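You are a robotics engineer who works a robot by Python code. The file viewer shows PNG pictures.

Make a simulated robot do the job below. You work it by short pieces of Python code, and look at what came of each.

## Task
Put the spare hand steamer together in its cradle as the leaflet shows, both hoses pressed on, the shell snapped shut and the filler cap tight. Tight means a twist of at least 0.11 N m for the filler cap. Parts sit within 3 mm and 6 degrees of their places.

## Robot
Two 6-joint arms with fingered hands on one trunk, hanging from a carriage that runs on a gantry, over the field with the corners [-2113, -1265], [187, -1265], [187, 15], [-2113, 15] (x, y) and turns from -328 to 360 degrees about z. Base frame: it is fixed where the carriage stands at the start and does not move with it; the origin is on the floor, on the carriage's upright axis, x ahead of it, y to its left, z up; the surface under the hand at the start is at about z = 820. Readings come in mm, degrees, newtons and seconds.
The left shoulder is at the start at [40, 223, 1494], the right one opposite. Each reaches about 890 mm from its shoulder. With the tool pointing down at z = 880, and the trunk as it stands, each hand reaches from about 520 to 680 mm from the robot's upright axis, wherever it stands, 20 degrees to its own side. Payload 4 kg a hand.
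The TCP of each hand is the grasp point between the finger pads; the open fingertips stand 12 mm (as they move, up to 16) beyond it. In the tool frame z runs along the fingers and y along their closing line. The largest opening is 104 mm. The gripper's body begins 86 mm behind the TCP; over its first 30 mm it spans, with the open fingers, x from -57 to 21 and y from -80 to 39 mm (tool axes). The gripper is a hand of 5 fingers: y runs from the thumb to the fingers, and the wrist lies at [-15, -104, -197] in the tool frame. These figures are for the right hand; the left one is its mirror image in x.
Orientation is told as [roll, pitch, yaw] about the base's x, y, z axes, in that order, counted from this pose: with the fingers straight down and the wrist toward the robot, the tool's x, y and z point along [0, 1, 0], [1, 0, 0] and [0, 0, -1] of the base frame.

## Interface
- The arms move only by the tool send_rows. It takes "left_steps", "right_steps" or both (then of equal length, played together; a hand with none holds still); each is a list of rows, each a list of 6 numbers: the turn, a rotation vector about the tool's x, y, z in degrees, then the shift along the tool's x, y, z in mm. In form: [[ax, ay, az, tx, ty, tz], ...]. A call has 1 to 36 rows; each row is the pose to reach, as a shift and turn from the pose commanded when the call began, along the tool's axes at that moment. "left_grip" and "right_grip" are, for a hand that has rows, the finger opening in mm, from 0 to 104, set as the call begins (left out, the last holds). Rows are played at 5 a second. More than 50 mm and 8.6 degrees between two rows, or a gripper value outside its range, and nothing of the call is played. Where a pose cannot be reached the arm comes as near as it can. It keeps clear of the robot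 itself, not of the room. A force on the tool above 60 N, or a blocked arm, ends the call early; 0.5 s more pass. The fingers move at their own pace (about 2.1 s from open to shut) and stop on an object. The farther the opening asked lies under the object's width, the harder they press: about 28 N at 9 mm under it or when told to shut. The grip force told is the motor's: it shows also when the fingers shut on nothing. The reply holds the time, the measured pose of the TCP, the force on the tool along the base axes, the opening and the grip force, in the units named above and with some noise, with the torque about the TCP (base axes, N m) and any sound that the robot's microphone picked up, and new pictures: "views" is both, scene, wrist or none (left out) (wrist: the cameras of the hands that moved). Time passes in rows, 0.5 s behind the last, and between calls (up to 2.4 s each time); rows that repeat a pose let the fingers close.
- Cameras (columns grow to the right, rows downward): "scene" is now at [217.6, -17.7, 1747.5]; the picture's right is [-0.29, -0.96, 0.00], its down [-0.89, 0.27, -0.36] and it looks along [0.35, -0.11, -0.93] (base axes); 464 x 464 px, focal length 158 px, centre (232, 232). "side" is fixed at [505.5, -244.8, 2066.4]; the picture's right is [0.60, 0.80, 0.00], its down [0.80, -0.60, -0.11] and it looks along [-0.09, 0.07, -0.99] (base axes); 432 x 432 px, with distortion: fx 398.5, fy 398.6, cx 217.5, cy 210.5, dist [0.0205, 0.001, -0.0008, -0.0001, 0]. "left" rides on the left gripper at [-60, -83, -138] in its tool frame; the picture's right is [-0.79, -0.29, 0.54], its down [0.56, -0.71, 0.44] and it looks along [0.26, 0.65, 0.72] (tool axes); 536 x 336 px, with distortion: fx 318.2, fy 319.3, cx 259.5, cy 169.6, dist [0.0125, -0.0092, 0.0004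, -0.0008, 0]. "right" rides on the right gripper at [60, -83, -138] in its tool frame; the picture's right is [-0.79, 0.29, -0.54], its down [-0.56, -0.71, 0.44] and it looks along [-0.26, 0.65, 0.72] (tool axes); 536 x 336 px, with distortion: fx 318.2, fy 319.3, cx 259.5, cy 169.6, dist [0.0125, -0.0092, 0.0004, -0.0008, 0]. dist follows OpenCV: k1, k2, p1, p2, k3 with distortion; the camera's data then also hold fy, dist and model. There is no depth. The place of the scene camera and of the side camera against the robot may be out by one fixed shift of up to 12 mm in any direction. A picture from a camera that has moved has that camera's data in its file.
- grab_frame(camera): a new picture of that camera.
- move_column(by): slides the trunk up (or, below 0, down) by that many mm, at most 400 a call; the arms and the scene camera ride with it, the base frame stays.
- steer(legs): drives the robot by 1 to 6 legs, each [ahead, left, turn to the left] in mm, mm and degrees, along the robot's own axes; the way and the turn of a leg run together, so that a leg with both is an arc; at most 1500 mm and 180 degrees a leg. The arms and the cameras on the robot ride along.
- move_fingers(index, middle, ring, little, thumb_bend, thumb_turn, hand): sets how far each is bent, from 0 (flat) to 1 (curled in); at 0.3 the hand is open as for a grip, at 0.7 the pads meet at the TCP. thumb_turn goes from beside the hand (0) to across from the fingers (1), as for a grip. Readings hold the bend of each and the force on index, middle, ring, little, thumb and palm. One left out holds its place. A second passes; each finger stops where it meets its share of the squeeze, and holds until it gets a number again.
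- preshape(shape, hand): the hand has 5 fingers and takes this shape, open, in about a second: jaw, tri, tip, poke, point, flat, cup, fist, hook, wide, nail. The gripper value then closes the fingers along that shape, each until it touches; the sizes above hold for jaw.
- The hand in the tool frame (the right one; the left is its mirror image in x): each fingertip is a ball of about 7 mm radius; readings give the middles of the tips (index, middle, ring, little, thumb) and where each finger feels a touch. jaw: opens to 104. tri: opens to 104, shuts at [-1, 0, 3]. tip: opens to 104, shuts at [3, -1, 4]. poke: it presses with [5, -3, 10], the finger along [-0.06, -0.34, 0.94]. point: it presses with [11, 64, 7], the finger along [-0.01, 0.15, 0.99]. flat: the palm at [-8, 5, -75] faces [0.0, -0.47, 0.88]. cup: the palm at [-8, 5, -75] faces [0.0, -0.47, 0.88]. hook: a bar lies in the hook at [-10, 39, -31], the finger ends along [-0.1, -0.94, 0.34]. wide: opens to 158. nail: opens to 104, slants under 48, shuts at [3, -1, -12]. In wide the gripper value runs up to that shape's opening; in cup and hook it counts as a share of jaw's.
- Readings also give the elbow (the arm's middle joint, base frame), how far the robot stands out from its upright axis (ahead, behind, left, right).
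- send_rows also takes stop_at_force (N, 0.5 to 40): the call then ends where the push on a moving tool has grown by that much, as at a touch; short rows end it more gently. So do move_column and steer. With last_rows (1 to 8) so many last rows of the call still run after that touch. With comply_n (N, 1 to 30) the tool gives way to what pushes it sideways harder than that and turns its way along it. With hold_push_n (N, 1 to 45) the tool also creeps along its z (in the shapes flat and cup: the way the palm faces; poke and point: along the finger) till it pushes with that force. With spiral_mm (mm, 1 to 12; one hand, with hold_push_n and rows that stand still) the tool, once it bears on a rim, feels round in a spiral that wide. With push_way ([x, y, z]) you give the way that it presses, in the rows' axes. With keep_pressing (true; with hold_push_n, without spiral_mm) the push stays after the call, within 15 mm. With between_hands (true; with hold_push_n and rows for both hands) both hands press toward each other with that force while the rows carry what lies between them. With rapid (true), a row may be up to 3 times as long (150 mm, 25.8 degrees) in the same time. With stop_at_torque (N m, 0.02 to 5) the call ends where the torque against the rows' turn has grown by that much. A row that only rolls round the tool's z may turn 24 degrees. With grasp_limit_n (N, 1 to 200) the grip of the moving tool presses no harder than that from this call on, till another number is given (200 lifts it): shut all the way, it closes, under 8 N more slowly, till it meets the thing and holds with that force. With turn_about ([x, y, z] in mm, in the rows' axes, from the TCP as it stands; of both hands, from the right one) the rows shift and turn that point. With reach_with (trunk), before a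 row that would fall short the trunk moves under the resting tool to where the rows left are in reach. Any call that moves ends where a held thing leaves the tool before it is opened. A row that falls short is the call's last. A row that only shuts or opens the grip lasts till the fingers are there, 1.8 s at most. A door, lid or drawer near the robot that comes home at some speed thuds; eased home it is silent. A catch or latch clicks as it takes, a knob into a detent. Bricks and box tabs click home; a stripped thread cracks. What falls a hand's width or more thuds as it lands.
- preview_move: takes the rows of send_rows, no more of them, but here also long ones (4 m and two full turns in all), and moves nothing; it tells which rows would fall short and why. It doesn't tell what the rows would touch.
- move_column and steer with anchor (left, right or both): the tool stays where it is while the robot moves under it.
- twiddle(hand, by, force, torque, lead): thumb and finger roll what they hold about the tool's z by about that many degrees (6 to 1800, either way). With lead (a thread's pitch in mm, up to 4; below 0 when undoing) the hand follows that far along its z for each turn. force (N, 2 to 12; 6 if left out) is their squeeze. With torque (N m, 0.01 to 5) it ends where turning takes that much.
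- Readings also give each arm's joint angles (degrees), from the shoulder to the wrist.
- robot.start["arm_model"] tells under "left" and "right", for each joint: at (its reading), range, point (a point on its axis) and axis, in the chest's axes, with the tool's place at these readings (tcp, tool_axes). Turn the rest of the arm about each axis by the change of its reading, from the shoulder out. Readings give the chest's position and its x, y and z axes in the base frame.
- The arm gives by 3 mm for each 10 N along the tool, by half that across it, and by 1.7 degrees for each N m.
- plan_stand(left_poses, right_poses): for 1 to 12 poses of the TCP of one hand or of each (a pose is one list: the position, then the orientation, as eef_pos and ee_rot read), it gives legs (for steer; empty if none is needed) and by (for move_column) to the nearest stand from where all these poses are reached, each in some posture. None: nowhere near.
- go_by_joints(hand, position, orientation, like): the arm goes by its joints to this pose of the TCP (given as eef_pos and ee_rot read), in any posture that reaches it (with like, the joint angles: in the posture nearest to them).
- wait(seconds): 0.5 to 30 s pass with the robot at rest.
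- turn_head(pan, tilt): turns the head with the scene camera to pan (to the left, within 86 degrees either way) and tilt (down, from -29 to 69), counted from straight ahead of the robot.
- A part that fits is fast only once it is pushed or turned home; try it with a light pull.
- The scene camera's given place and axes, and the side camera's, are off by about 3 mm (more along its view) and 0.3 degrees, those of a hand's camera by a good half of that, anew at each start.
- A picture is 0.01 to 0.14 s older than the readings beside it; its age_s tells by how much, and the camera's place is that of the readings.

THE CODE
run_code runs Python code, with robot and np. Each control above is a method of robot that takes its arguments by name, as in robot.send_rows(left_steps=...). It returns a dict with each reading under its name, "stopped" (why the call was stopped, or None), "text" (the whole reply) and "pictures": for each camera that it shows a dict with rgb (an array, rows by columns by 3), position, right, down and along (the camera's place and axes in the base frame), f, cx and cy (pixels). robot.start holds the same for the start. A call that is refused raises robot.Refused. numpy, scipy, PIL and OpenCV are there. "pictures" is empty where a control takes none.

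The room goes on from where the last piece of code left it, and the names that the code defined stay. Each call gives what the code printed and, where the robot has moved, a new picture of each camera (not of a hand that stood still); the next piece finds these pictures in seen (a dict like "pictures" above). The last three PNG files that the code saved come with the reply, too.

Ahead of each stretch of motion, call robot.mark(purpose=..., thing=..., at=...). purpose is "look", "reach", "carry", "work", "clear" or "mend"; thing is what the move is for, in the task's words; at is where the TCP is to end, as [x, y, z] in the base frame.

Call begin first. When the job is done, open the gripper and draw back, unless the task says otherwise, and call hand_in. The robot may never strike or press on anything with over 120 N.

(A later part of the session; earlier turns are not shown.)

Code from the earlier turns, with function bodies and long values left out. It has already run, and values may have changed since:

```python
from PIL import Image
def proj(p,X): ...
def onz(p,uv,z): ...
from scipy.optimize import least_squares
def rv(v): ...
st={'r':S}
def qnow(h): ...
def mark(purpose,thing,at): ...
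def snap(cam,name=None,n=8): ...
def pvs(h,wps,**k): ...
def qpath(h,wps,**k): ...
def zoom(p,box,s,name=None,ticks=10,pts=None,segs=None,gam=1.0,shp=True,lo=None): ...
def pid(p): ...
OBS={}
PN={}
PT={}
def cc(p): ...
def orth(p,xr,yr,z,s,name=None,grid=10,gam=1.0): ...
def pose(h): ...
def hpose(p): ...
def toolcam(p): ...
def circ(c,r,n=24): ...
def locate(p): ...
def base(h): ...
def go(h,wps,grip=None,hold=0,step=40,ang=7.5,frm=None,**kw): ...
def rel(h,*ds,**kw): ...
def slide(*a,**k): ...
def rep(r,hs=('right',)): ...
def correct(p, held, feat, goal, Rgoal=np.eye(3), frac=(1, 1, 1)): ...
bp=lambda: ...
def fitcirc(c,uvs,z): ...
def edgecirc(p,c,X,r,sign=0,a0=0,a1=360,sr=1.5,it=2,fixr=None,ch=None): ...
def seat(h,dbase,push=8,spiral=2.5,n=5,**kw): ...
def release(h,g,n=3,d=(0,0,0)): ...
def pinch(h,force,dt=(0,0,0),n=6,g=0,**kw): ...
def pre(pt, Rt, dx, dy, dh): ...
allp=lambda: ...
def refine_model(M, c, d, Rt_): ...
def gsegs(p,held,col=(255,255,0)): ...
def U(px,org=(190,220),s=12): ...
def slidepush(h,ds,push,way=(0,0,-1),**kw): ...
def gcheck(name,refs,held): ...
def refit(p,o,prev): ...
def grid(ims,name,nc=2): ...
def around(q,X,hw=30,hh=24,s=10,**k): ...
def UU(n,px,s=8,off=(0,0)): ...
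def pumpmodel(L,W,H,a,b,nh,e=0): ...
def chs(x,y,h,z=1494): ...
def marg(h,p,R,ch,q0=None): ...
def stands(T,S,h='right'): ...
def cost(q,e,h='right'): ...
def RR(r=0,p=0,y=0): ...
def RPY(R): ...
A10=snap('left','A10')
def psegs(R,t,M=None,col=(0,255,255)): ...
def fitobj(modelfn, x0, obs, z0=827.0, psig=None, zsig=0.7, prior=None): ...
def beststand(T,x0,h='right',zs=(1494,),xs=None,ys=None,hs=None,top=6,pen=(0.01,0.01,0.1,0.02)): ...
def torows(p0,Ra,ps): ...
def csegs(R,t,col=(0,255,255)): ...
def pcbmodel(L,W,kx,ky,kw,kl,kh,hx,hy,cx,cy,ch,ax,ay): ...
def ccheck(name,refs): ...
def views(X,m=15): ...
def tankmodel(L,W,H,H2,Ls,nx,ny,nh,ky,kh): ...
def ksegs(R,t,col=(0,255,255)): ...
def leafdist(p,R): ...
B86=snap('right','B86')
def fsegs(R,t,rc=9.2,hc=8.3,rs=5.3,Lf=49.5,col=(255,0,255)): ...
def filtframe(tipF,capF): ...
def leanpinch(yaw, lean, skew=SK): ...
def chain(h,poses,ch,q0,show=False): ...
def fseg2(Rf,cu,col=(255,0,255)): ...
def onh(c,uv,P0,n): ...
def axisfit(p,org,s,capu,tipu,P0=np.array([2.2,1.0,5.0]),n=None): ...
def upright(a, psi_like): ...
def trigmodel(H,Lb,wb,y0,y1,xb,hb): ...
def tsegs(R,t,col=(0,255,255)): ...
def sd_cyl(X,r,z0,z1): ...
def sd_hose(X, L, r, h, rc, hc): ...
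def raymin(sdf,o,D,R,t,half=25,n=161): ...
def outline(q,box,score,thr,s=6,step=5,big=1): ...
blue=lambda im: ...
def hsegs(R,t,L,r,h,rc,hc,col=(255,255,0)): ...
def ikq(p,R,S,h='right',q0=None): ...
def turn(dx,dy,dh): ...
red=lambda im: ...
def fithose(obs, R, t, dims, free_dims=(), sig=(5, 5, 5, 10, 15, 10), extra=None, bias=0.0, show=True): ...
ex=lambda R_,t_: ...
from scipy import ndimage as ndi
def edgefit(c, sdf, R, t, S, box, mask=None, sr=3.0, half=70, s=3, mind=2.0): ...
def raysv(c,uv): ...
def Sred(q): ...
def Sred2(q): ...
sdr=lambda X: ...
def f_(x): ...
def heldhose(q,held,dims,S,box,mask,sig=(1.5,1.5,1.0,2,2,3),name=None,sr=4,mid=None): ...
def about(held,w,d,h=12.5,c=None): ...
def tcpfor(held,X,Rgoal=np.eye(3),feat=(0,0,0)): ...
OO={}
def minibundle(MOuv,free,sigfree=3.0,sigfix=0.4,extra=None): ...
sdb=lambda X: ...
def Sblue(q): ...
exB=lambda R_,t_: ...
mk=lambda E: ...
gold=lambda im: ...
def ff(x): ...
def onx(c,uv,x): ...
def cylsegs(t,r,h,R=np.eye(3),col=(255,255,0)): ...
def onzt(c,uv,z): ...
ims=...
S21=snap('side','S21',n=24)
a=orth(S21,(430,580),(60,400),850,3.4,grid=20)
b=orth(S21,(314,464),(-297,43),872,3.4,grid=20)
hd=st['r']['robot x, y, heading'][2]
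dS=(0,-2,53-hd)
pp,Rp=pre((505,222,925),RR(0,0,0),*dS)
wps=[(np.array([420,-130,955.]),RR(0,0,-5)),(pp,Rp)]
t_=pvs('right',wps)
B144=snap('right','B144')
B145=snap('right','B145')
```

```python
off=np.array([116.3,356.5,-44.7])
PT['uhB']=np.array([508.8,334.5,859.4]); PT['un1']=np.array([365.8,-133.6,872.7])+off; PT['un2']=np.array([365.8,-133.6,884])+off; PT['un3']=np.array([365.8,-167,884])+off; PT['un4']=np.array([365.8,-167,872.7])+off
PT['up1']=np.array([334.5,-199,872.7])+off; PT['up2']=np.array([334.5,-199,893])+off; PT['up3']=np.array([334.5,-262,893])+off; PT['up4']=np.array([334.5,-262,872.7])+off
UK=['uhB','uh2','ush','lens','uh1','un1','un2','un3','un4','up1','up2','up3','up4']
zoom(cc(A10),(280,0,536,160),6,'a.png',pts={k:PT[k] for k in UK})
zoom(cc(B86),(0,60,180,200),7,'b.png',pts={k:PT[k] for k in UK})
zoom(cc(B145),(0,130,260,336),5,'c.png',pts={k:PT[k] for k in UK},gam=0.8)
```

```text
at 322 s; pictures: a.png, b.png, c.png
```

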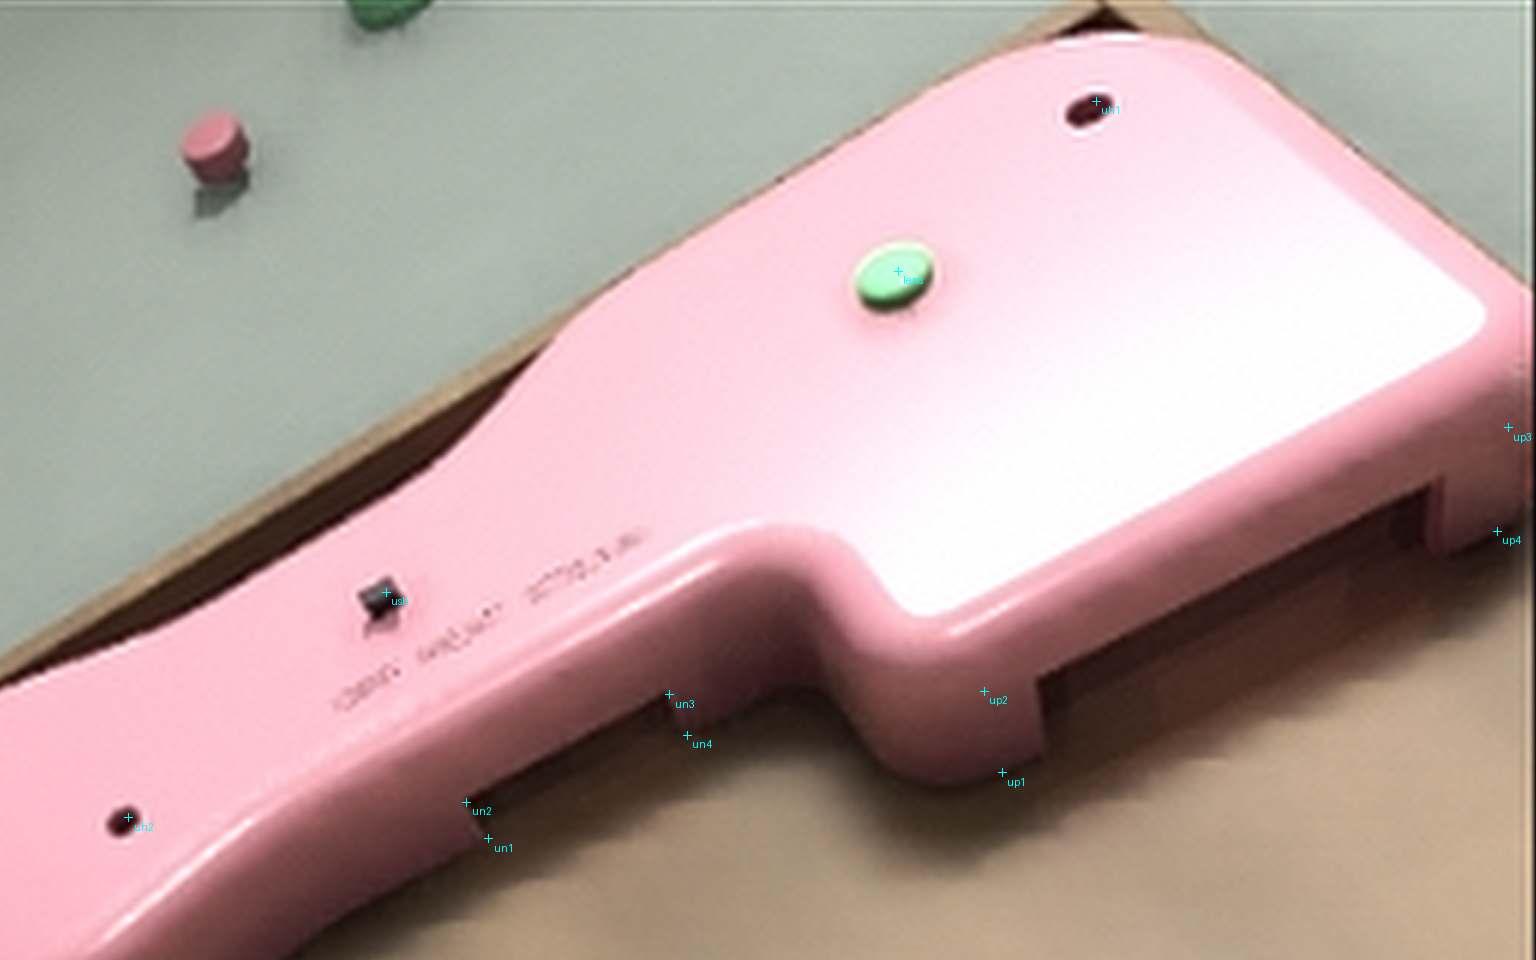

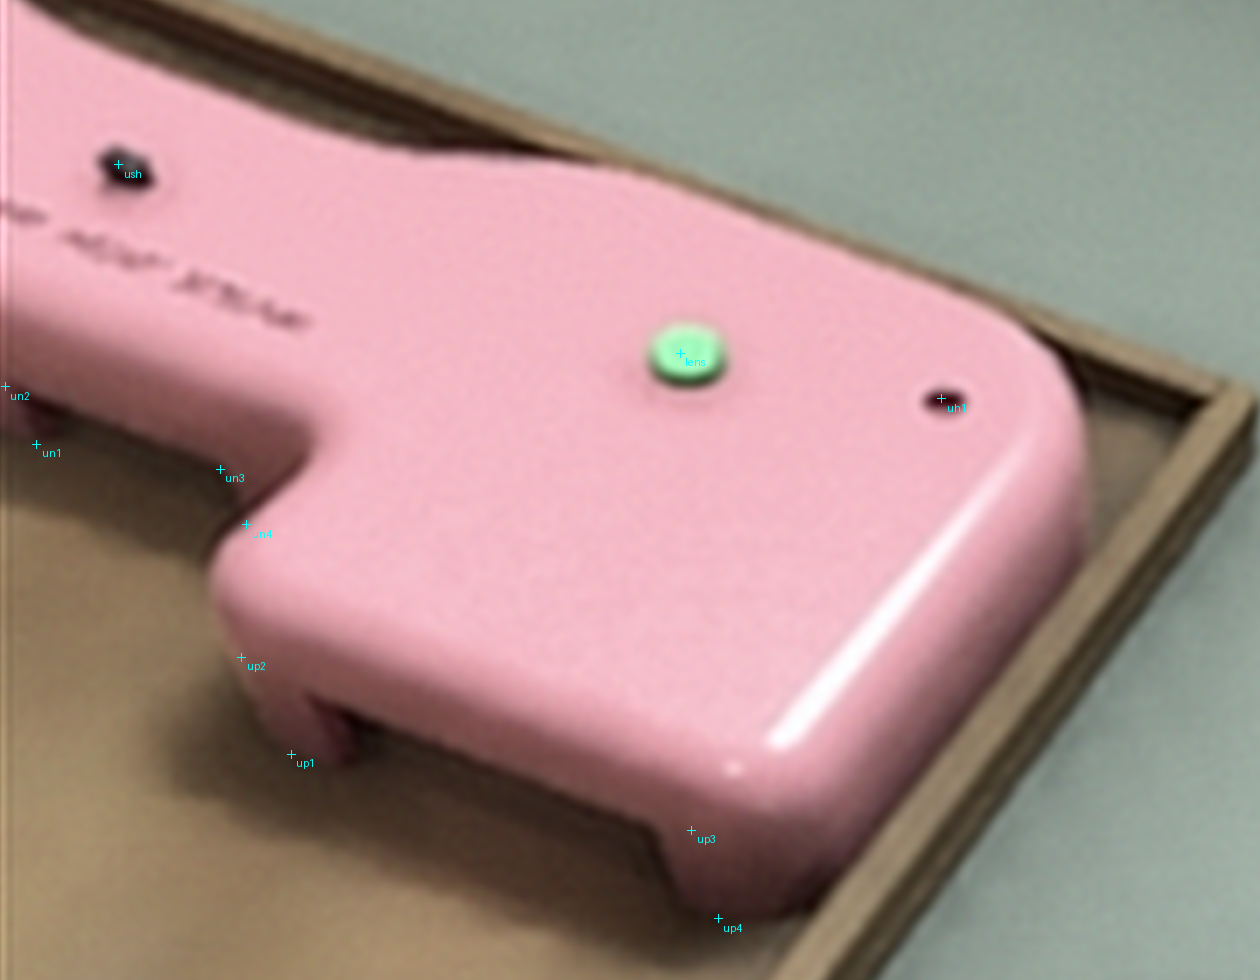

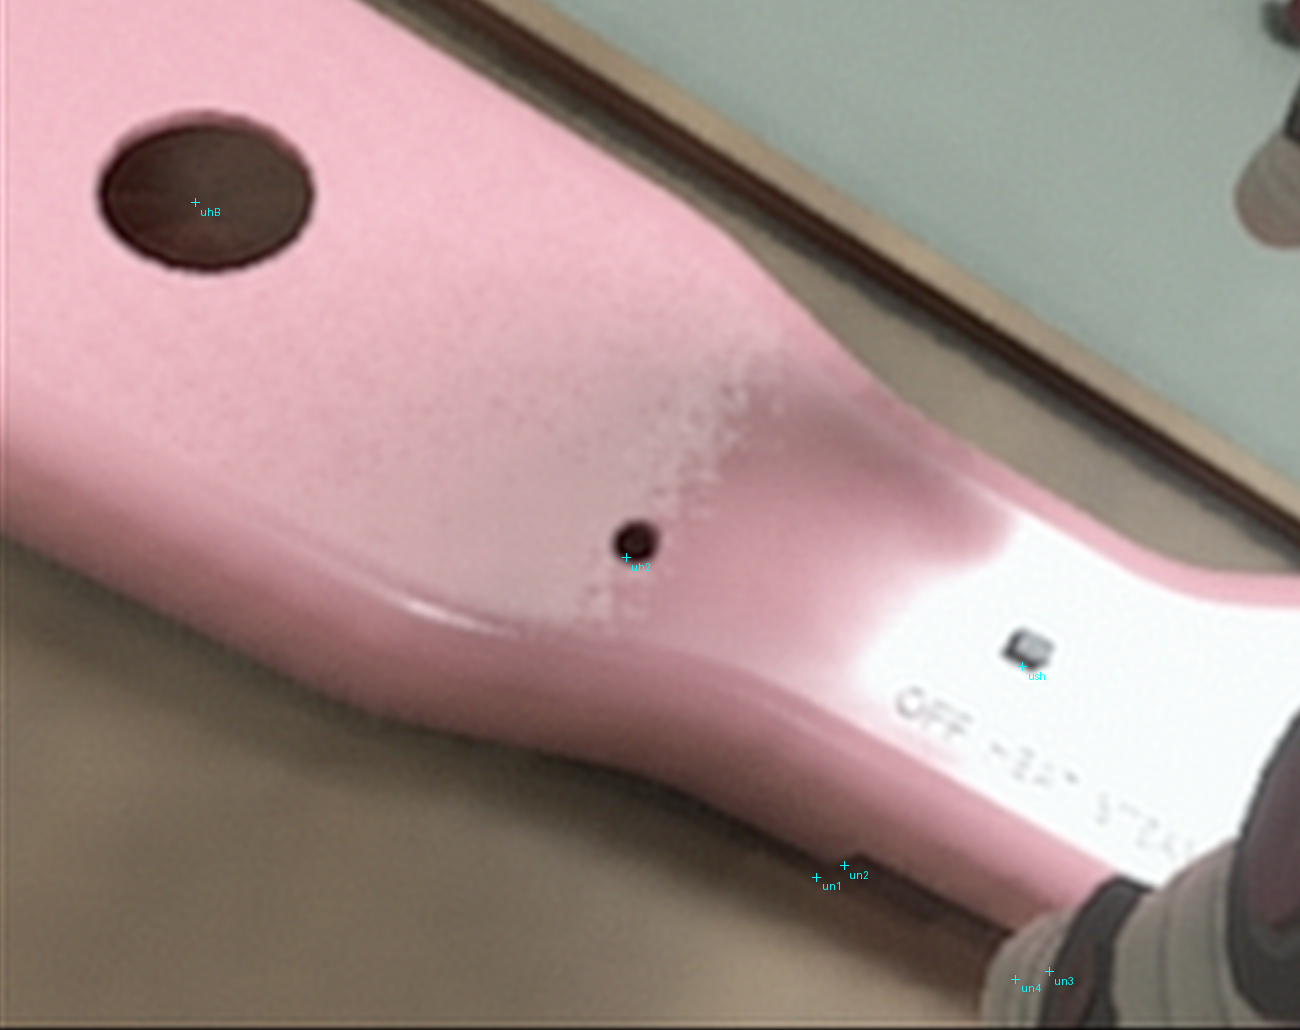

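```python
ims=[]
sel=[('A11','uhB'),('A12','uhB'),('B43','uhB'),('B64','uhB'),('A11','uh2'),('A12','uh2'),('B43','uh2'),('B43','ush'),('A11','un2'),('B43','un2'),('B144','uh1'),('B145','un2'),('B133','lens'),('B133','uh1'),('B43','up2')]
for n,k in sel:
    im,org=around(globals()[n],PT[k],16,16,9,pts={n+' '+k:PT[k]},gam=0.8); ims.append(im); OO[n,k]=org
grid(ims,'a.png',5)
```

```text
at 322 s; pictures: a.png
```

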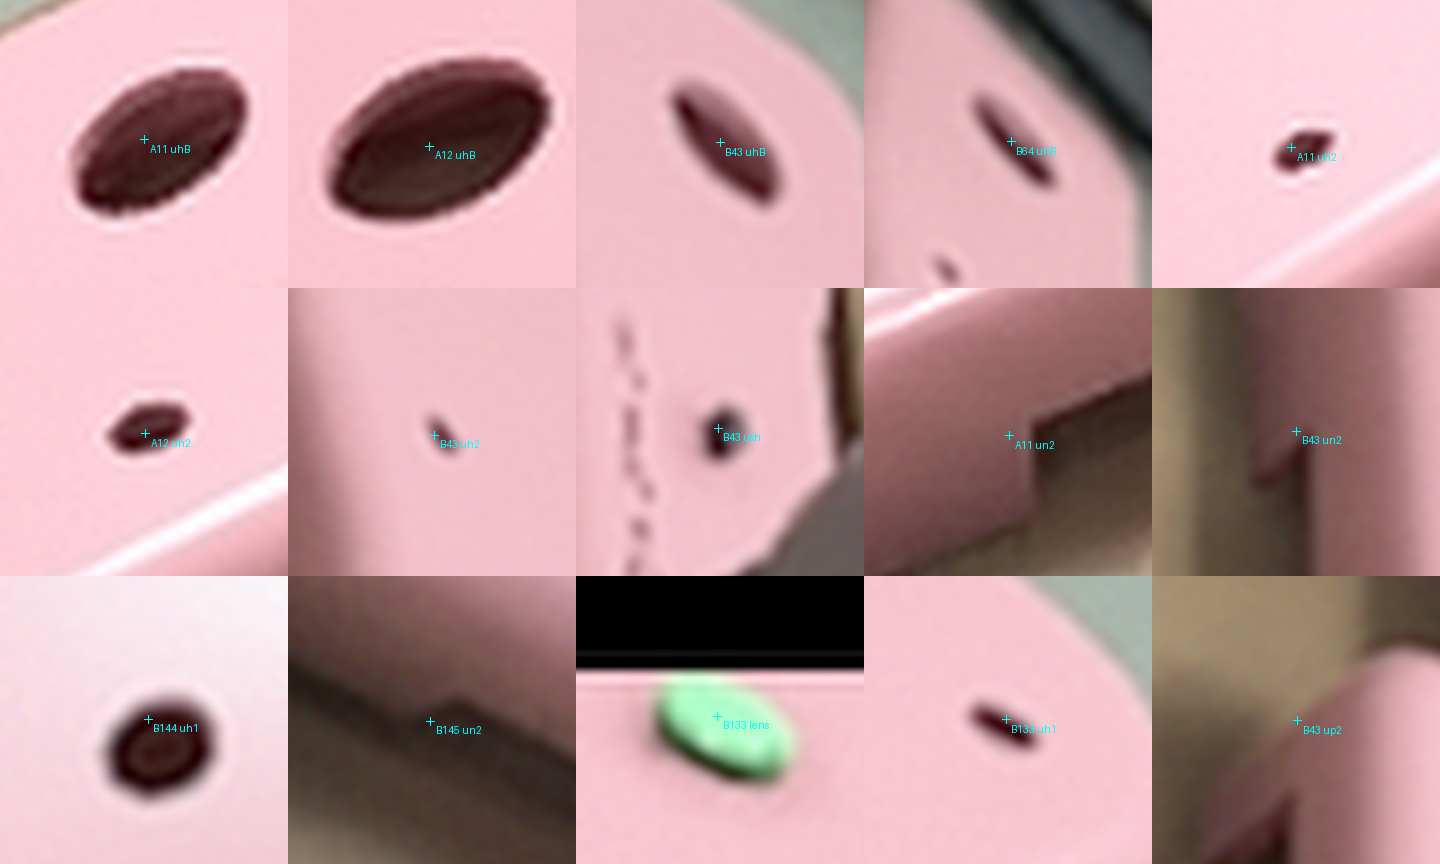

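```python
M2={}
def add(n,org,s,d):
    for k,v in d.items(): M2.setdefault(n,{})[k]=np.array(org,float)+np.array(v,float)/s
add('A10',(280,0),6,{'uh1':(1089,110),'lens':(895,272),'ush':(380,594),'uh2':(123,821),'un1':(486,838),'un2':(463,801),'un3':(668,694),'un4':(686,732),'up1':(1046,750),'up2':(1037,678),'up3':(1442,477),'up4':(1443,552)})
add('B86',(0,60),7,{'ush':(124,160),'lens':(687,350),'uh1':(944,401),'up2':(306,691),'up1':(331,767),'up3':(652,818),'un3':(222,468)})
add('B145',(0,130),5,{'uhB':(206.5,191.5),'uh2':(636,541),'ush':(1033,646)})
for n,k,d in [('A11','uhB',{'uhB':(158.5,141)}),('A12','uhB',{'uhB':(150,138.5)}),('B43','uhB',{'uhB':(150.5,143.5)}),('B64','uhB',{'uhB':(152,141)}),('A11','uh2',{'uh2':(151,150)}),('A12','uh2',{'uh2':(148,140)}),('B43','uh2',{'uh2':(155,148)}),('B43','ush',{'ush':(154,143)}),('A11','un2',{'un2':(166,133),'un1':(166,235)}),('B43','un2',{'un2':(156,164),'un1':(100,204)}),('B144','uh1',{'uh1':(161,171)}),('B145','un2',{'un2':(167,121)}),('B133','lens',{'lens':(151,146)}),('B133','uh1',{'uh1':(141,151)}),('B43','up2',{'up2':(144,219)})]:
    add(n,OO[n,k],9,d)
for k,v in {'up1':(0,-7,0),'up2':(0,-7,-5),'up3':(0,7,-5),'up4':(0,7,0)}.items(): PT[k]=PT[k]+v
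def exU(Pp):
    zt=[Pp[k][2] for k in ('uhB','uh1','uh2')]; zb=[Pp[k][2] for k in ('un1','un4','up1','up4')]
    o=[(z-np.mean(zt))/0.1 for z in zt]+[(z-827.8)/0.4 for z in zb]
    for a,b in (('un1','un2'),('un3','un4'),('up1','up2'),('up3','up4')): o+=list((Pp[a]-Pp[b])[:2]/0.15)
    o+=[(Pp['un2'][2]-Pp['un3'][2])/0.15,(Pp['up2'][2]-Pp['up3'][2])/0.15]
    return np.array(o)
PU,CU=minibundle(M2,UK,sigfree=4,extra=exU)
```

```text
lens [514.57 134.88 861.12] [ 0.9 -0.8 -0.3] [0.6 0.5 0.6]
uh1 [525.   101.8  858.81] [ 0.1 -0.4 -0.6] [0.6 0.4 0.4]
uh2 [497.51 270.4  858.83] [ 0.7  0.2 -0.6] [0.5 0.4 0.4]
uhB [509.15 334.31 858.85] [ 0.4 -0.2 -0.6] [0.6 0.5 0.4]
un1 [482.98 222.22 827.52] [ 0.9 -0.7 -0.5] [0.5 0.4 0.4]
un2 [483.   222.13 839.14] [ 0.9 -0.8 -0.2] [0.5 0.4 0.5]
un3 [482.61 188.65 839.15] [ 0.5 -0.9 -0.2] [0.5 0.5 0.5]
un4 [482.64 188.62 827.96] [ 0.5 -0.9 -0. ] [0.5 0.5 0.4]
up1 [451.36 150.19 827.94] [ 0.6 -0.3 -0.1] [0.5 0.4 0.4]
up2 [451.41 150.06 844.87] [ 0.6 -0.4  1.6] [0.5 0.4 0.5]
up3 [451.48 100.31 844.87] [ 0.7 -1.2  1.6] [0.5 0.4 0.5]
up4 [451.47 100.17 828.17] [ 0.7 -1.3  0.2] [0.5 0.5 0.4]
ush [509.98 218.28 862.03] [ 1.5  0.  -0.6] [0.5 0.5 0.5]
[[ 0.42 -0.34 -0.17  0.06  0.05  0.01]
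 [ 0.24  0.27  0.15  0.    0.04 -0.02]
 [-0.72  1.17 -0.04 -0.06 -0.04 -0.02]
 [-0.62 -0.1   0.13  0.01 -0.06 -0.04]
 [-0.21  0.31  0.15 -0.04 -0.02 -0.  ]
 [-0.64 -0.01  0.09 -0.02 -0.06  0.03]
 [ 0.11  0.12  0.   -0.02  0.02  0.02]
 [-0.37 -1.2   0.12  0.06 -0.02  0.04]
 [ 0.03  0.27  0.19 -0.03  0.01 -0.01]]
res [ 0.5 -0.3 -0.1 -0.1 -0.1 -0.2  0.1 -0.   0.1  0.1  0.2 -0.   0.1  0.1 -0.1  0.4  0.2 -0.2 -0.3  0.2  0.2 -0.5 -0.8  0.6 -0.1 -0.1 -0.2  0.1 -0.5 -0.2 -0.6
 -0.4  1.1  0.1  0.3  0.8  0.3 -0.1  0.1  0.1 -0.2  0.2 -0.2  0.2  0.2 -0.3 -0.1  0.  -0.2 -0.1 -0.2  0.9  0.3 -0.8 -0.1  0.3  0.  -0.1  0.   0.3  0.1  0.3
  0.2  0.4  0.1 -1.6 -0.1 -0.  -0.5  0.   0.1  0.1 -0.1 -0.2  0.1  0.1 -0.1 -0.   0.1 -0.1  0.  -0.3  0.2  0.2  0.4 -0.   0.3 -0.1  0.1 -0.2  0.4  0.   0.4
 -0.  -0. ]
at 322 s; pictures: none, as the robot has not moved
```

```python
for k in UK:
    PT[k]=PU[k]
    for kk in [kk for kk in OBS if kk[1]==k]: del OBS[kk]
for n,d in M2.items():
    q=globals()[n]
    if n in('B145','B144'):
        for k,u in d.items(): OBS[(pid(q),k)]=(u,0.4)
        PN[pid(q)]=CU[n]
OFFU=np.array([116.95,356.0,-44.7]); UM={k:PU[k]-OFFU for k in UK}
t9,R9=hpose(B145); print(t9,RPY(R9))
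pg=np.array([509.3,235.0,845.0]); d=pg-t9; print(d)
p0,R_=base('right')
r=go('right',[(p0+d+[0,0,30],RR(0,0,0),30),(p0+d,RR(0,0,0),16)],hold=1)
B146=snap('right','B146'); print(r['right_fingertips'])
def usegs(R,t,col=(255,255,0)):
    f=lambda X:[R@np.array(x,float)+t for x in X]
    return [(f(circ(UM['uhB'],12)),col),(f(circ(UM['uh2'],2.7)),col),(f(circ(UM['uh1'],2.7)),col),(f(circ(UM['lens'],5.5)),col),(f([UM[k] for k in('un1','un2','un3','un4')]),col),(f([UM[k] for k in('up1','up2','up3','up4')]),col),(f([UM['ush']+[a,b,0] for a,b in((2,2),(2,-2),(-2,-2),(-2,2),(2,2))]),col)]
zoom(cc(B146),(0,0,400,336),3,'a.png',segs=usegs(np.eye(3),OFFU)); print(hpose(B146)[0])
```

```text
[504.2  221.7  926.34] [ 0.24 -0.31 -0.28]
[  5.1   13.3  -81.34]
right t 323.9 p [509.8, 235.2, 845.0] rot [0.0, -0.1, 0.0] F [-0.2, -0.5, 0.8] T [-0.03, -0.03, 0.02] open 77.7 gf 0.2 ff [0.0, 0.0, 0.0, 0.0, 0.0, 0.1]
[[9.7, 45.5, 4.2], [-10.9, 46.0, 4.3], [-25.3, -7.0, -56.6], [-41.9, -10.4, -62.3], [0.2, -47.3, 2.8]]
[509.77 235.88 845.75]
at 324 s; pictures: scene, right, side, a.png
```

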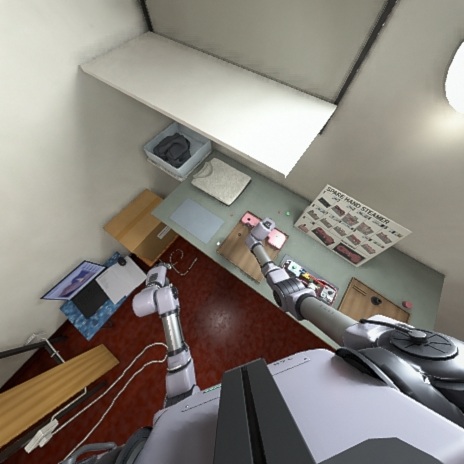

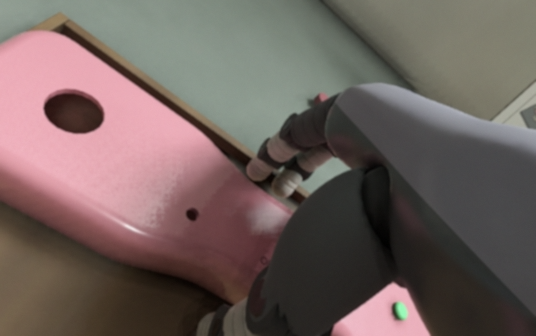

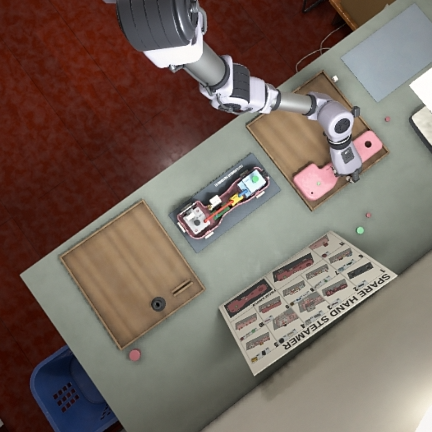

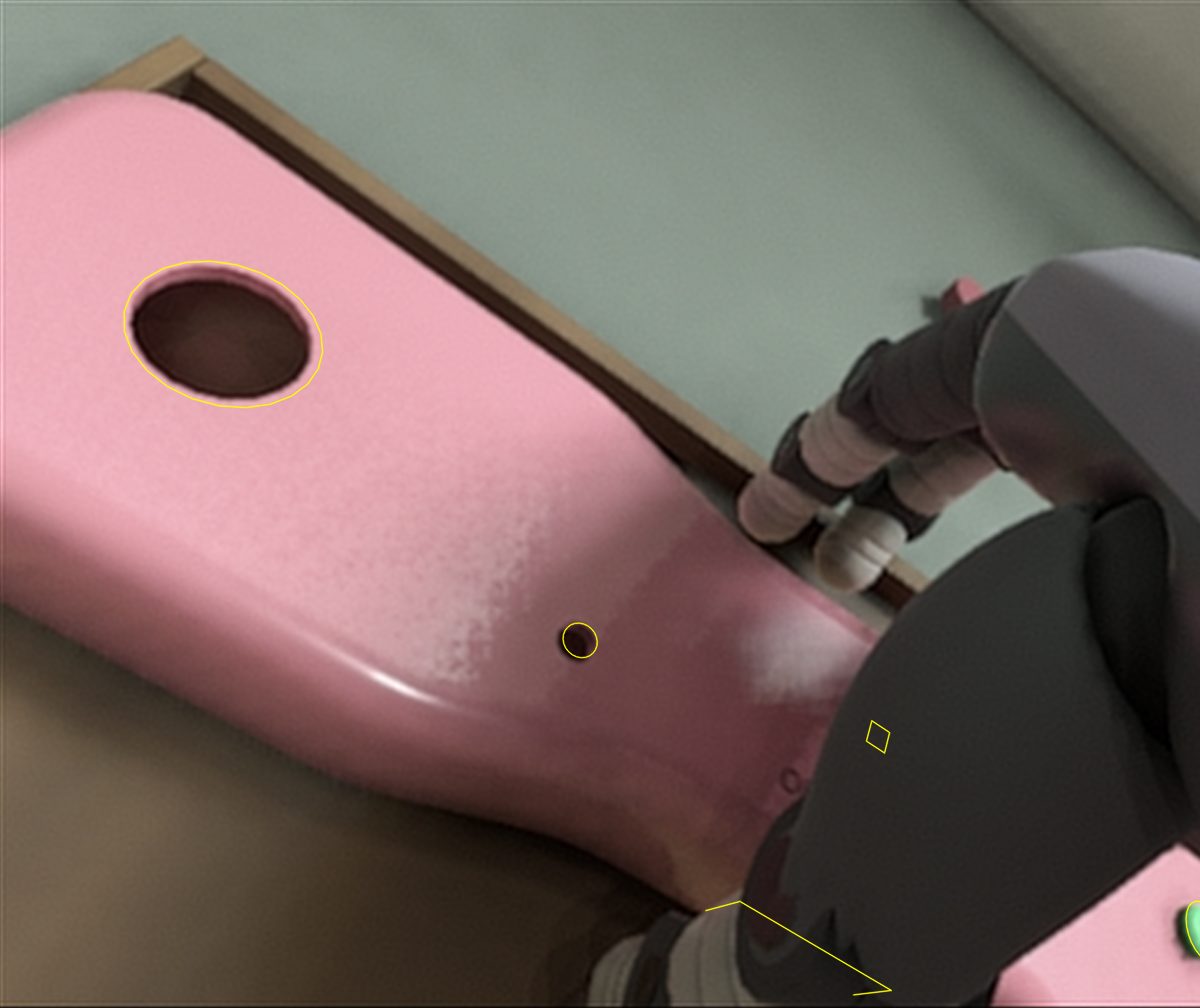

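```python
r=pinch('right',24,dt=(0,0,0),n=5)
B147=snap('right','B147')
mark('carry','upper shell',(392.3,-121,892))
r=rel('right',(0,-0.5,6),(0,-3,30),step=12,hold=1); print(r['right_fingertips'],r['right_touch'],r.get('right_mean force'))
B148=snap('right','B148')
t7,R7=hpose(B146); hU=(R7.T,R7.T@(OFFU-t7))
grid([zoom(toolcam(q),(0,40,450,336),2.6,segs=usegs(*hU)) for q in (B147,B148)],'a.png',1)
```

```text
right t 326.4 p [510.3, 234.8, 844.6] rot [0.0, -0.1, 0.0] F [-0.2, 0.4, -1.4] T [0.0, 0.01, 0.04] open 44.9 gf 23.7 ff [12.2, 11.7, 0.1, 0.1, 23.9, 0.0]
  tips [[7.8, 32.0, 4.2], [-9.7, 31.7, 4.5], [-26.6, -5.9, -64.0], [-42.1, -8.8, -69.3], [-1.1, -32.0, 3.1]]
right t 327.7 p [510.2, 232.1, 876.2] rot [0.0, -0.1, 0.0] F [1.1, -1.2, -0.5] T [0.01, 0.0, 0.01] open 43.6 gf 24.3 ff [11.8, 11.1, 0.0, 0.0, 23.0, 0.1]
[[8.5, 31.3, 3.9], [-10.0, 31.7, 3.5], [-26.8, -5.2, -66.0], [-43.6, -6.7, -70.5], [-1.1, -32.0, 3.1]] [[7.7, 27.7, 3.6], [-9.9, 26.3, 3.6], None, None, [-0.6, -26.9, 2.8]] None
at 328 s; pictures: scene, right, side, a.png
```

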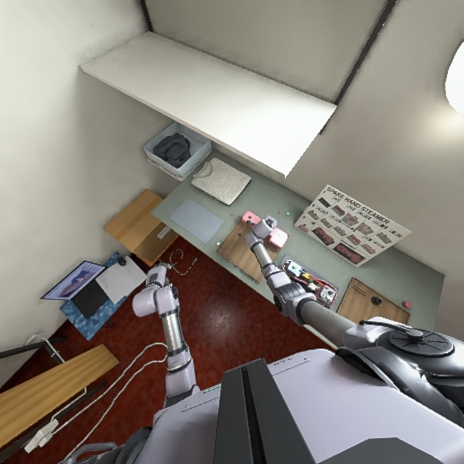

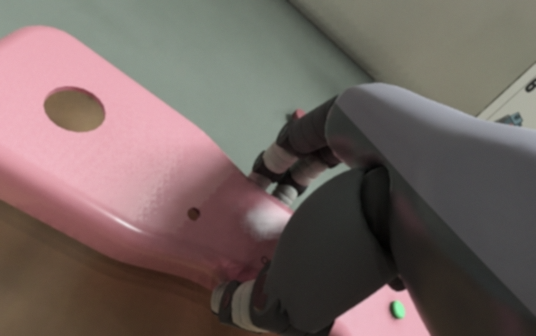

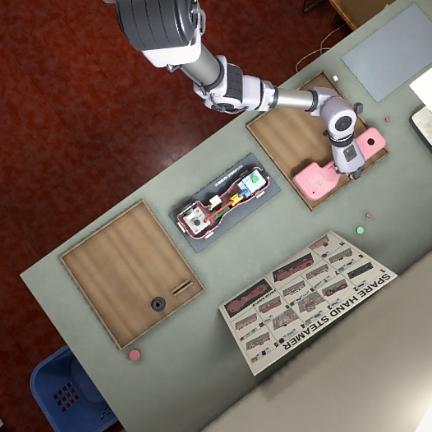

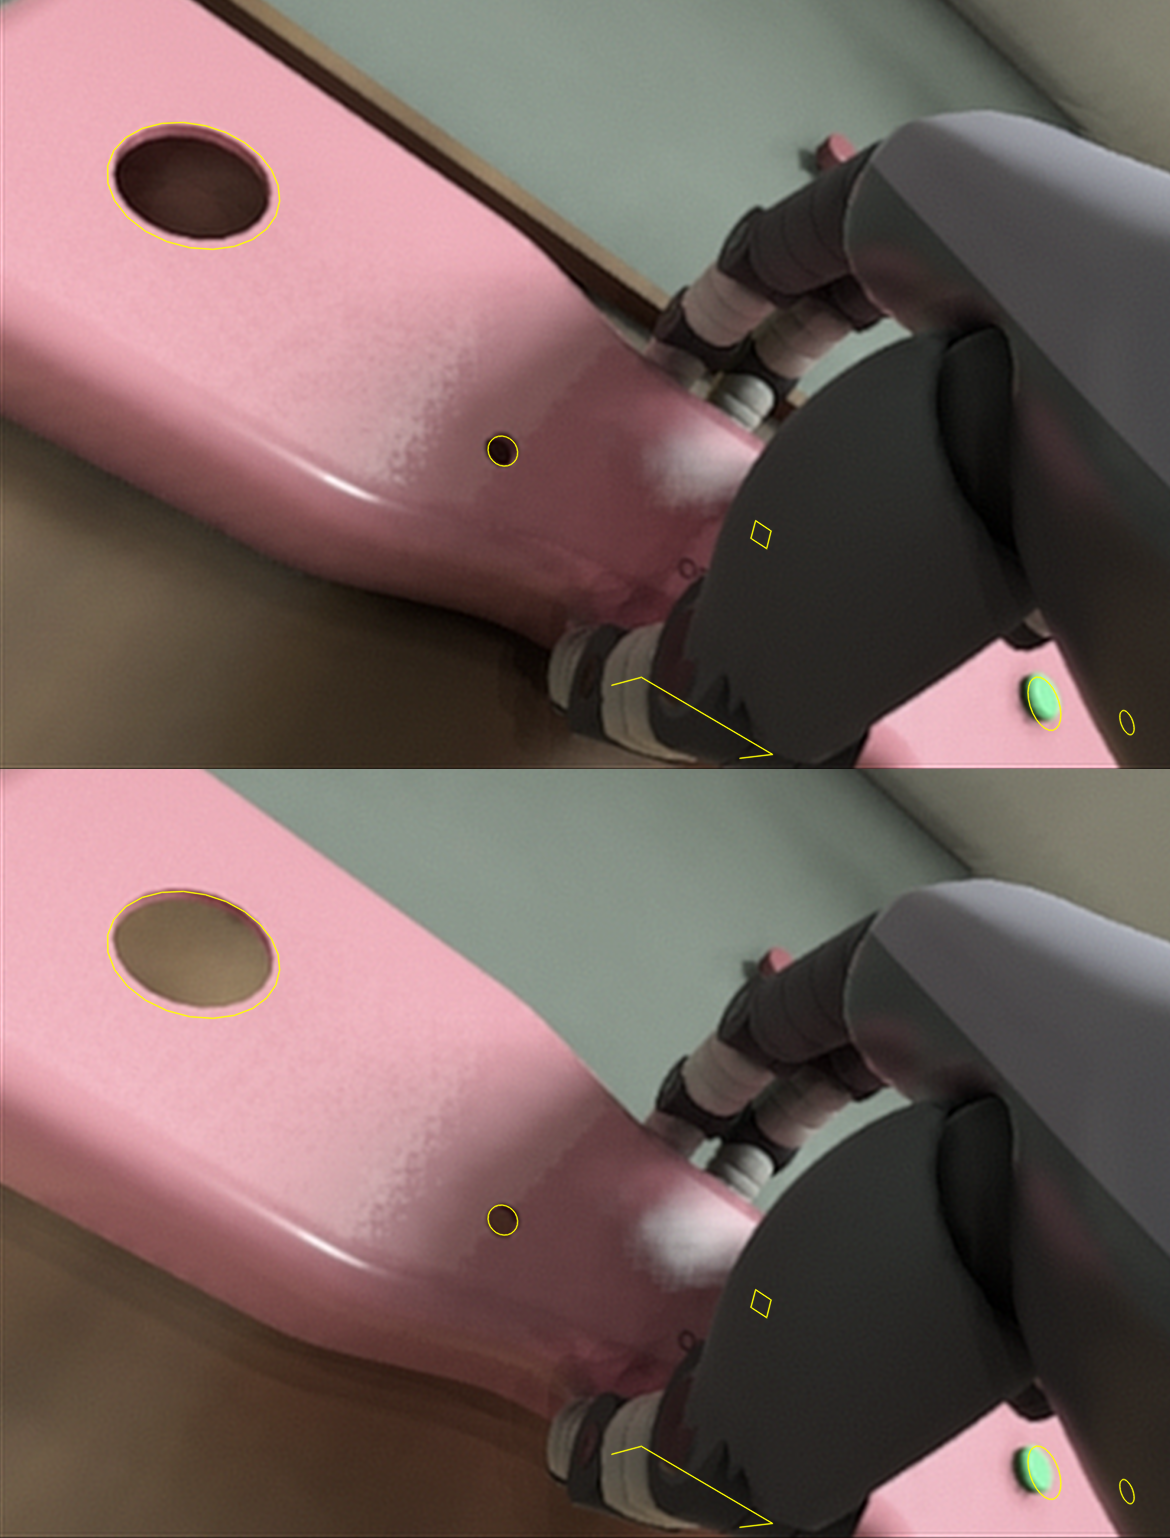

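```python
def pinkS(q):
    a=q['rgb'].astype(float); return 300*(a[...,0]-a[...,1])/(a[...,0]+a[...,1]+40)
def snapedges(S,P_,N,sr=3,sgn=-1,mind=1.0):
    ts=np.arange(-sr,sr+.01,.1); Q=P_[:,None]+ts[None,:,None]*N[:,None]
    V=ndi.map_coordinates(ndi.gaussian_filter(S,0.7),[Q[...,1],Q[...,0]],order=3); G=sgn*np.gradient(V,ts,axis=1); j=G.argmax(1)
    return Q[np.arange(len(j)),j],(j>1)&(j<len(ts)-2)&(G.max(1)>mind)
def poly(pts,ds=3):
    pts=np.array(pts,float); L=np.r_[0,np.cumsum(np.linalg.norm(np.diff(pts,axis=0),axis=1))]; s_=np.arange(0,L[-1],ds)
    return np.c_[np.interp(s_,L,pts[:,0]),np.interp(s_,L,pts[:,1])]
def normals(P_):
    T_=np.gradient(ndi.gaussian_filter1d(P_,1.0,axis=0,mode='nearest'),axis=0); T_/=np.linalg.norm(T_,axis=1)[:,None]; return np.c_[T_[:,1],-T_[:,0]]
def blob(q,u,S,rad):
    u=np.array(u,float)
    for it in range(4):
        yy,xx=np.mgrid[int(u[1])-rad-2:min(336,int(u[1])+rad+3),int(u[0])-rad-2:int(u[0])+rad+3]; m=np.hypot(xx-u[0],yy-u[1])<=rad; V=S[yy,xx]; ring=np.median(V[~m]); W=np.clip((V-ring)/(np.percentile(V[m],92)-ring)-0.2,0,0.6)*m
        u=np.array([(W*xx).sum(),(W*yy).sum()])/W.sum()
    return u
Rch=lambda q:q['rgb'][...,0].astype(float)
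grn=lambda q:q['rgb'][...,1].astype(float)-q['rgb'][...,0].astype(float)
# locate B146 on the model first
uL=blob(B146,(401,311),grn(B146),12); uH=blob(B146,(192.5,214),-Rch(B146),9); print(uL,uH)
c6=cc(B146)
ang=np.radians(np.arange(60,301,10)); arc=np.c_[np.cos(ang),np.sin(ang),0*ang]*10.9+PT['uhB']
Pa=proj(c6,arc); Na=Pa-proj(c6,PT['uhB']); Na/=np.linalg.norm(Na,axis=1)[:,None]
Ea,ok=snapedges(Rch(B146),Pa,Na,sgn=1); Xa=np.array([onz(c6,u,858.85) for u in Ea[ok]])
s=least_squares(lambda x:np.hypot(Xa[:,0]-x[0],Xa[:,1]-x[1])-x[2],[509,334,11],loss='soft_l1',f_scale=0.2); print('hole',s.x,np.abs(s.fun).max())
OBS[(pid(B146),'uhB')]=(proj(c6,np.r_[s.x[:2],858.85]),0.4); OBS[(pid(B146),'uh2')]=(uH,0.4); OBS[(pid(B146),'lens')]=(uL,0.6); locate(B146)
c6=cc(B146); t7,R7=hpose(B146); print(t7,RPY(R7))
CV={}
for name,pts,z in [('far',np.array([(5,126),(50,100),(105,90),(160,96),(205,117),(400,254),(600,391),(650,440),(720,520)])/3,857.0),('near',np.array([(10,608),(200,710),(330,775),(420,805),(540,833),(620,862),(690,903)])/3,828.0)]:
    P_=poly(pts); N=normals(P_)*(1 if name=='far' else -1); E,ok=snapedges(Rch(B146) if name=='far' else pinkS(B146)+0.3*Rch(B146),P_,N,sr=4); E=ndi.gaussian_filter1d(E[ok],0.7,axis=0,mode='nearest')[1:-1]
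    CV[name]=np.array([onz(c6,u,z) for u in E])-OFFU
CV['hole']=np.array([onz(c6,u,858.85) for u in Ea[ok_]]) -OFFU if (ok_:=snapedges(Rch(B146),Pa,Na,sgn=1)[1]) is not None else None
UM['lensb']=onz(c6,uL,860.8)-OFFU; UM['uh2b']=onz(c6,uH,858.85)-OFFU
print(CV['near'][::6].round(1).tolist()); 
zoom(c6,(0,0,420,336),3,'a.png',segs=[(v+OFFU,(255,255,0)) for v in CV.values()])
```

```text
[400.23 310.57] [191.85 214.21]
hole [508.91 334.56  10.78] 0.5061321269099768
located [ 0.45 -0.17 -0.09  0.01  0.04 -0.03] rms 0.33
[510.01 235.56 846.2 ] [ 0.03 -0.24 -0.05]
[[356.5, -21.2, 872.7], [356.4, -27.9, 872.7], [356.5, -34.7, 872.7], [356.6, -41.7, 872.7], [356.5, -48.9, 872.7], [356.5, -56.4, 872.7], [356.5, -64.0, 872.7], [357.2, -71.8, 872.7], [358.8, -79.7, 872.7], [360.6, -87.9, 872.7], [362.5, -96.4, 872.7], [364.5, -105.4, 872.7], [364.8, -114.8, 872.7], [364.8, -124.3, 872.7]]
at 328 s; pictures: a.png
```

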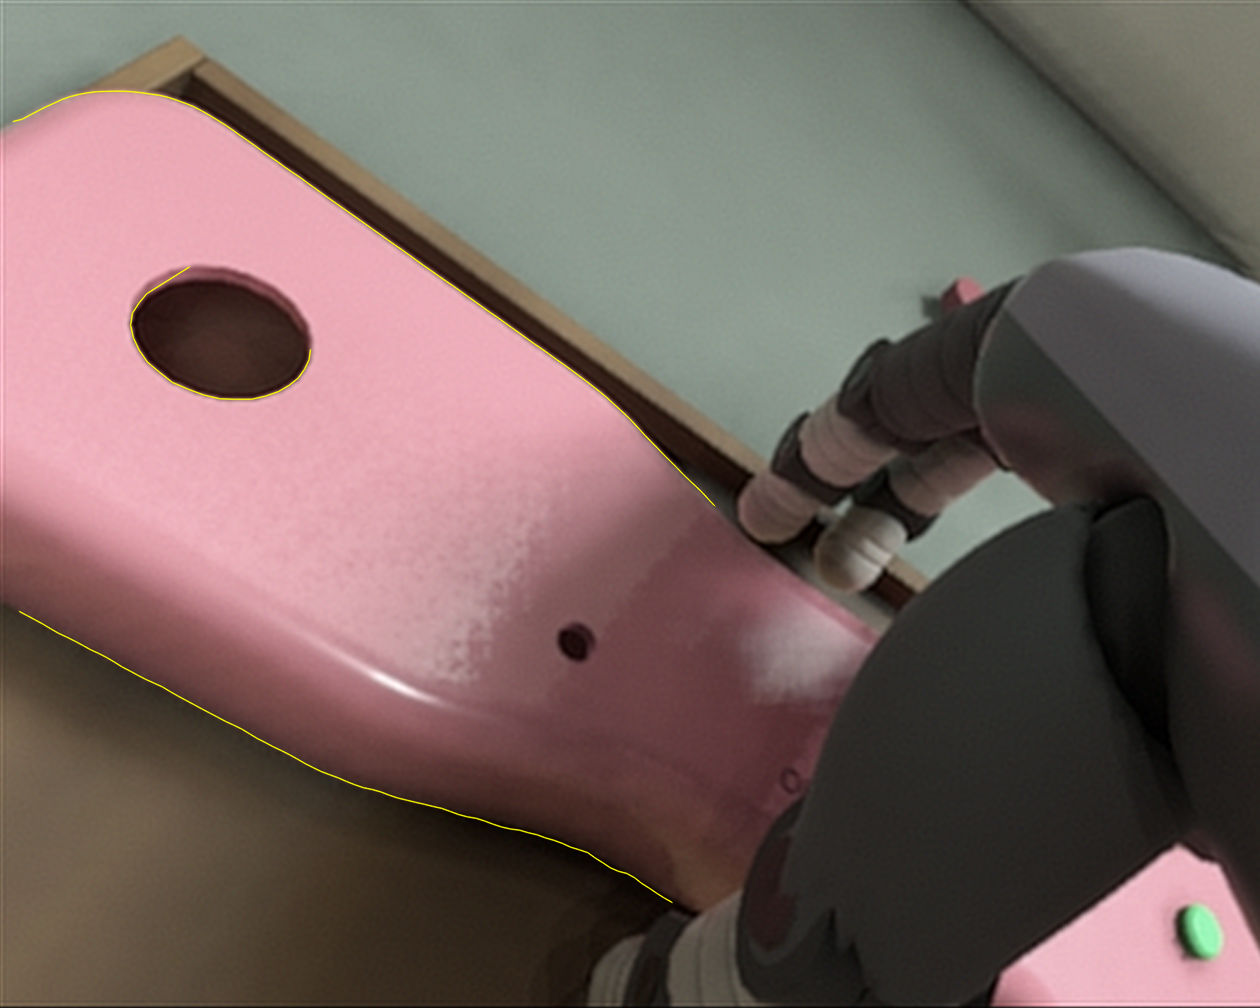

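```python
RmG=lambda q:q['rgb'][...,0].astype(float)-1.25*q['rgb'][...,1].astype(float)
P_=proj(c6,CV['near']+OFFU); E,ok=snapedges(RmG(B146),P_,-normals(P_),sr=4,mind=0.3); E=ndi.gaussian_filter1d(E[ok],1.2,axis=0,mode='nearest')[2:-2]; CV['near']=np.array([onz(c6,u,828.) for u in E])-OFFU; print(CV['near'][::8,:2].round(1).tolist())
CV['hole']=CV['hole'][3:]
hU0=(R7.T,R7.T@(OFFU-t7)); cU=np.array([392.3,-121,886.])
def fitU(q,held,use=('far','near','hole'),sig=(1,1,1,2,2,2),name=None,blobs=True):
    tc=toolcam(q); R_,t_=held; c0=R_@cU+t_
    def ap(x): A=rv(x[3:]); return A@held[0],A@(held[1]-c0)+c0+x[:3]
    x=np.zeros(6)
    for it in range(3):
        R_,t_=ap(x); Ob=[]
        for k in use:
            P_=proj(tc,CV[k]@R_.T+t_); N=normals(P_)*{'far':1,'near':-1,'hole':1}[k]
            if k=='hole': N*=np.sign(((P_-P_.mean(0))*N).sum())*-1
            E,ok=snapedges(RmG(q) if k!='far' else Rch(q),P_,N,sr=6 if it==0 else 2.5,mind=0.5); Ob.append((CV[k][ok],E[ok],N[ok],0.6 if k!='hole' else 0.4))
        bl=[(UM['lensb'],blob(q,proj(tc,R_@UM['lensb']+t_),grn(q),12)),(UM['uh2b'],blob(q,proj(tc,R_@UM['uh2b']+t_),-RmG(q),9))] if blobs else []
        def ff(x):
            R_,t_=ap(x); return np.concatenate([((proj(tc,X@R_.T+t_)-E)*N).sum(1)/sg for X,E,N,sg in Ob]+[(proj(tc,R_@X+t_)-u)/sg for (X,u),sg in zip(bl,(0.2,0.5))]+[x/np.array(sig)])
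        s=least_squares(ff,x,loss='soft_l1'); x=s.x
    print('shift,turn (tool)',x.round(2),'+-',np.sqrt(np.diag(np.linalg.inv(s.jac.T@s.jac))).round(2),'rms',np.sqrt(np.mean(s.fun**2)).round(2),'blobs',s.fun[-10:-6].round(1),[len(o[0]) for o in Ob])
    R_,t_=ap(x)
    if name: zoom(tc,(0,0,420,336),3,name,segs=[(v@R_.T+t_,(255,255,0)) for v in CV.values()],pts={'l':R_@UM['lensb']+t_,'h':R_@UM['uh2b']+t_})
    return R_,t_
fitU(B146,hU0); fitU(B147,hU0); hU=fitU(B148,hU0,name='a.png')
pt_,Rt2=tcpfor(hU,cU+[0.6,0,58],feat=cU); print(pt_,RPY(Rt2))
p0,R_=pose('right')
wps=[(np.array([505,222,915.]),R_,20),(np.array([490,170,947.]),Rt2,28),(np.array([410,-70,947.]),Rt2,28),(pt_,Rt2,20)]
print(pvs('right',wps)); qpath('right',wps,step=70,ang=15)
```

```text
[[356.5, -23.4], [356.5, -32.4], [356.7, -41.7], [356.6, -51.4], [356.6, -61.4], [357.3, -71.8], [359.8, -82.2], [362.3, -93.5], [364.8, -105.3], [365.6, -118.0]]
shift,turn (tool) [ 0.28 -0.07  0.22 -2.   -0.24  0.05] +- [0.09 0.1  0.1  0.16 0.07 0.08] rms 1.04 blobs [0.7 5.4 2.6 0.9] [95, 76, 18]
shift,turn (tool) [ 0.51  0.69 -0.05 -2.05 -0.27 -0.21] +- [0.08 0.11 0.11 0.17 0.07 0.09] rms 1.21 blobs [0.8 6.8 2.  1.2] [93, 75, 19]
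shift,turn (tool) [ 0.28  0.23 -0.44  0.91  1.16 -0.29] +- [0.07 0.06 0.1  0.14 0.06 0.05] rms 1.48 blobs [ 0.6 -0.4  7.7 12.3] [93, 75, 19]
[ 393.37 -120.64  948.46] [-1.12 -1.15 -0.33]
every row is in reach
   [508. 229. 889.] [ 11.  -5.  64. -41. -57.  70.] 0.0
   [506. 225. 902.] [  9.  -5.  68. -40. -59.  68.] 0.0
   [505. 222. 915.] [  8.  -5.  72. -39. -61.  66.] 0.0
   [500. 205. 926.] [  5.  -5.  78. -38. -63.  64.] 0.0
   [495. 187. 936.] [  2.  -5.  83. -38. -65.  62.] 0.0
   [490. 170. 947.] [ -0.  -4.  88. -37. -67.  60.] 0.0
   [482. 146. 947.] [ -4.  -3.  92. -36. -67.  60.] 0.0
   [474. 122. 947.] [ -8.  -2.  96. -35. -67.  60.] 0.0
   [466.  98. 947.] [-12.  -1. 100. -34. -67.  60.] 0.0
   [458.  74. 947.] [-16.   1. 103. -33. -66.  61.] 0.0
   [450.  50. 947.] [-20.   3. 106. -31. -66.  62.] 0.0
   [442.  26. 947.] [-25.   5. 109. -30. -65.  64.] 0.0
   [434.   2. 947.] [-29.   7. 111. -29. -64.  66.] 0.0
   [426. -22. 947.] [-33.   9. 113. -29. -62.  69.] 0.0
   [418. -46. 947.] [-38.  12. 114. -28. -60.  72.] 0.0
   [410. -70. 947.] [-43.  14. 115. -28. -58.  76.] 0.0
   [404. -87. 947.] [-46.  16. 116. -29. -57.  80.] 0.0
   [ 399. -104.  948.] [-49.  18. 116. -29. -55.  83.] 0.0
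   [ 393. -121.  948.] [-53.  21. 116. -30. -53.  87.] 0.0
at 328 s; pictures: scene, side, a.png
```

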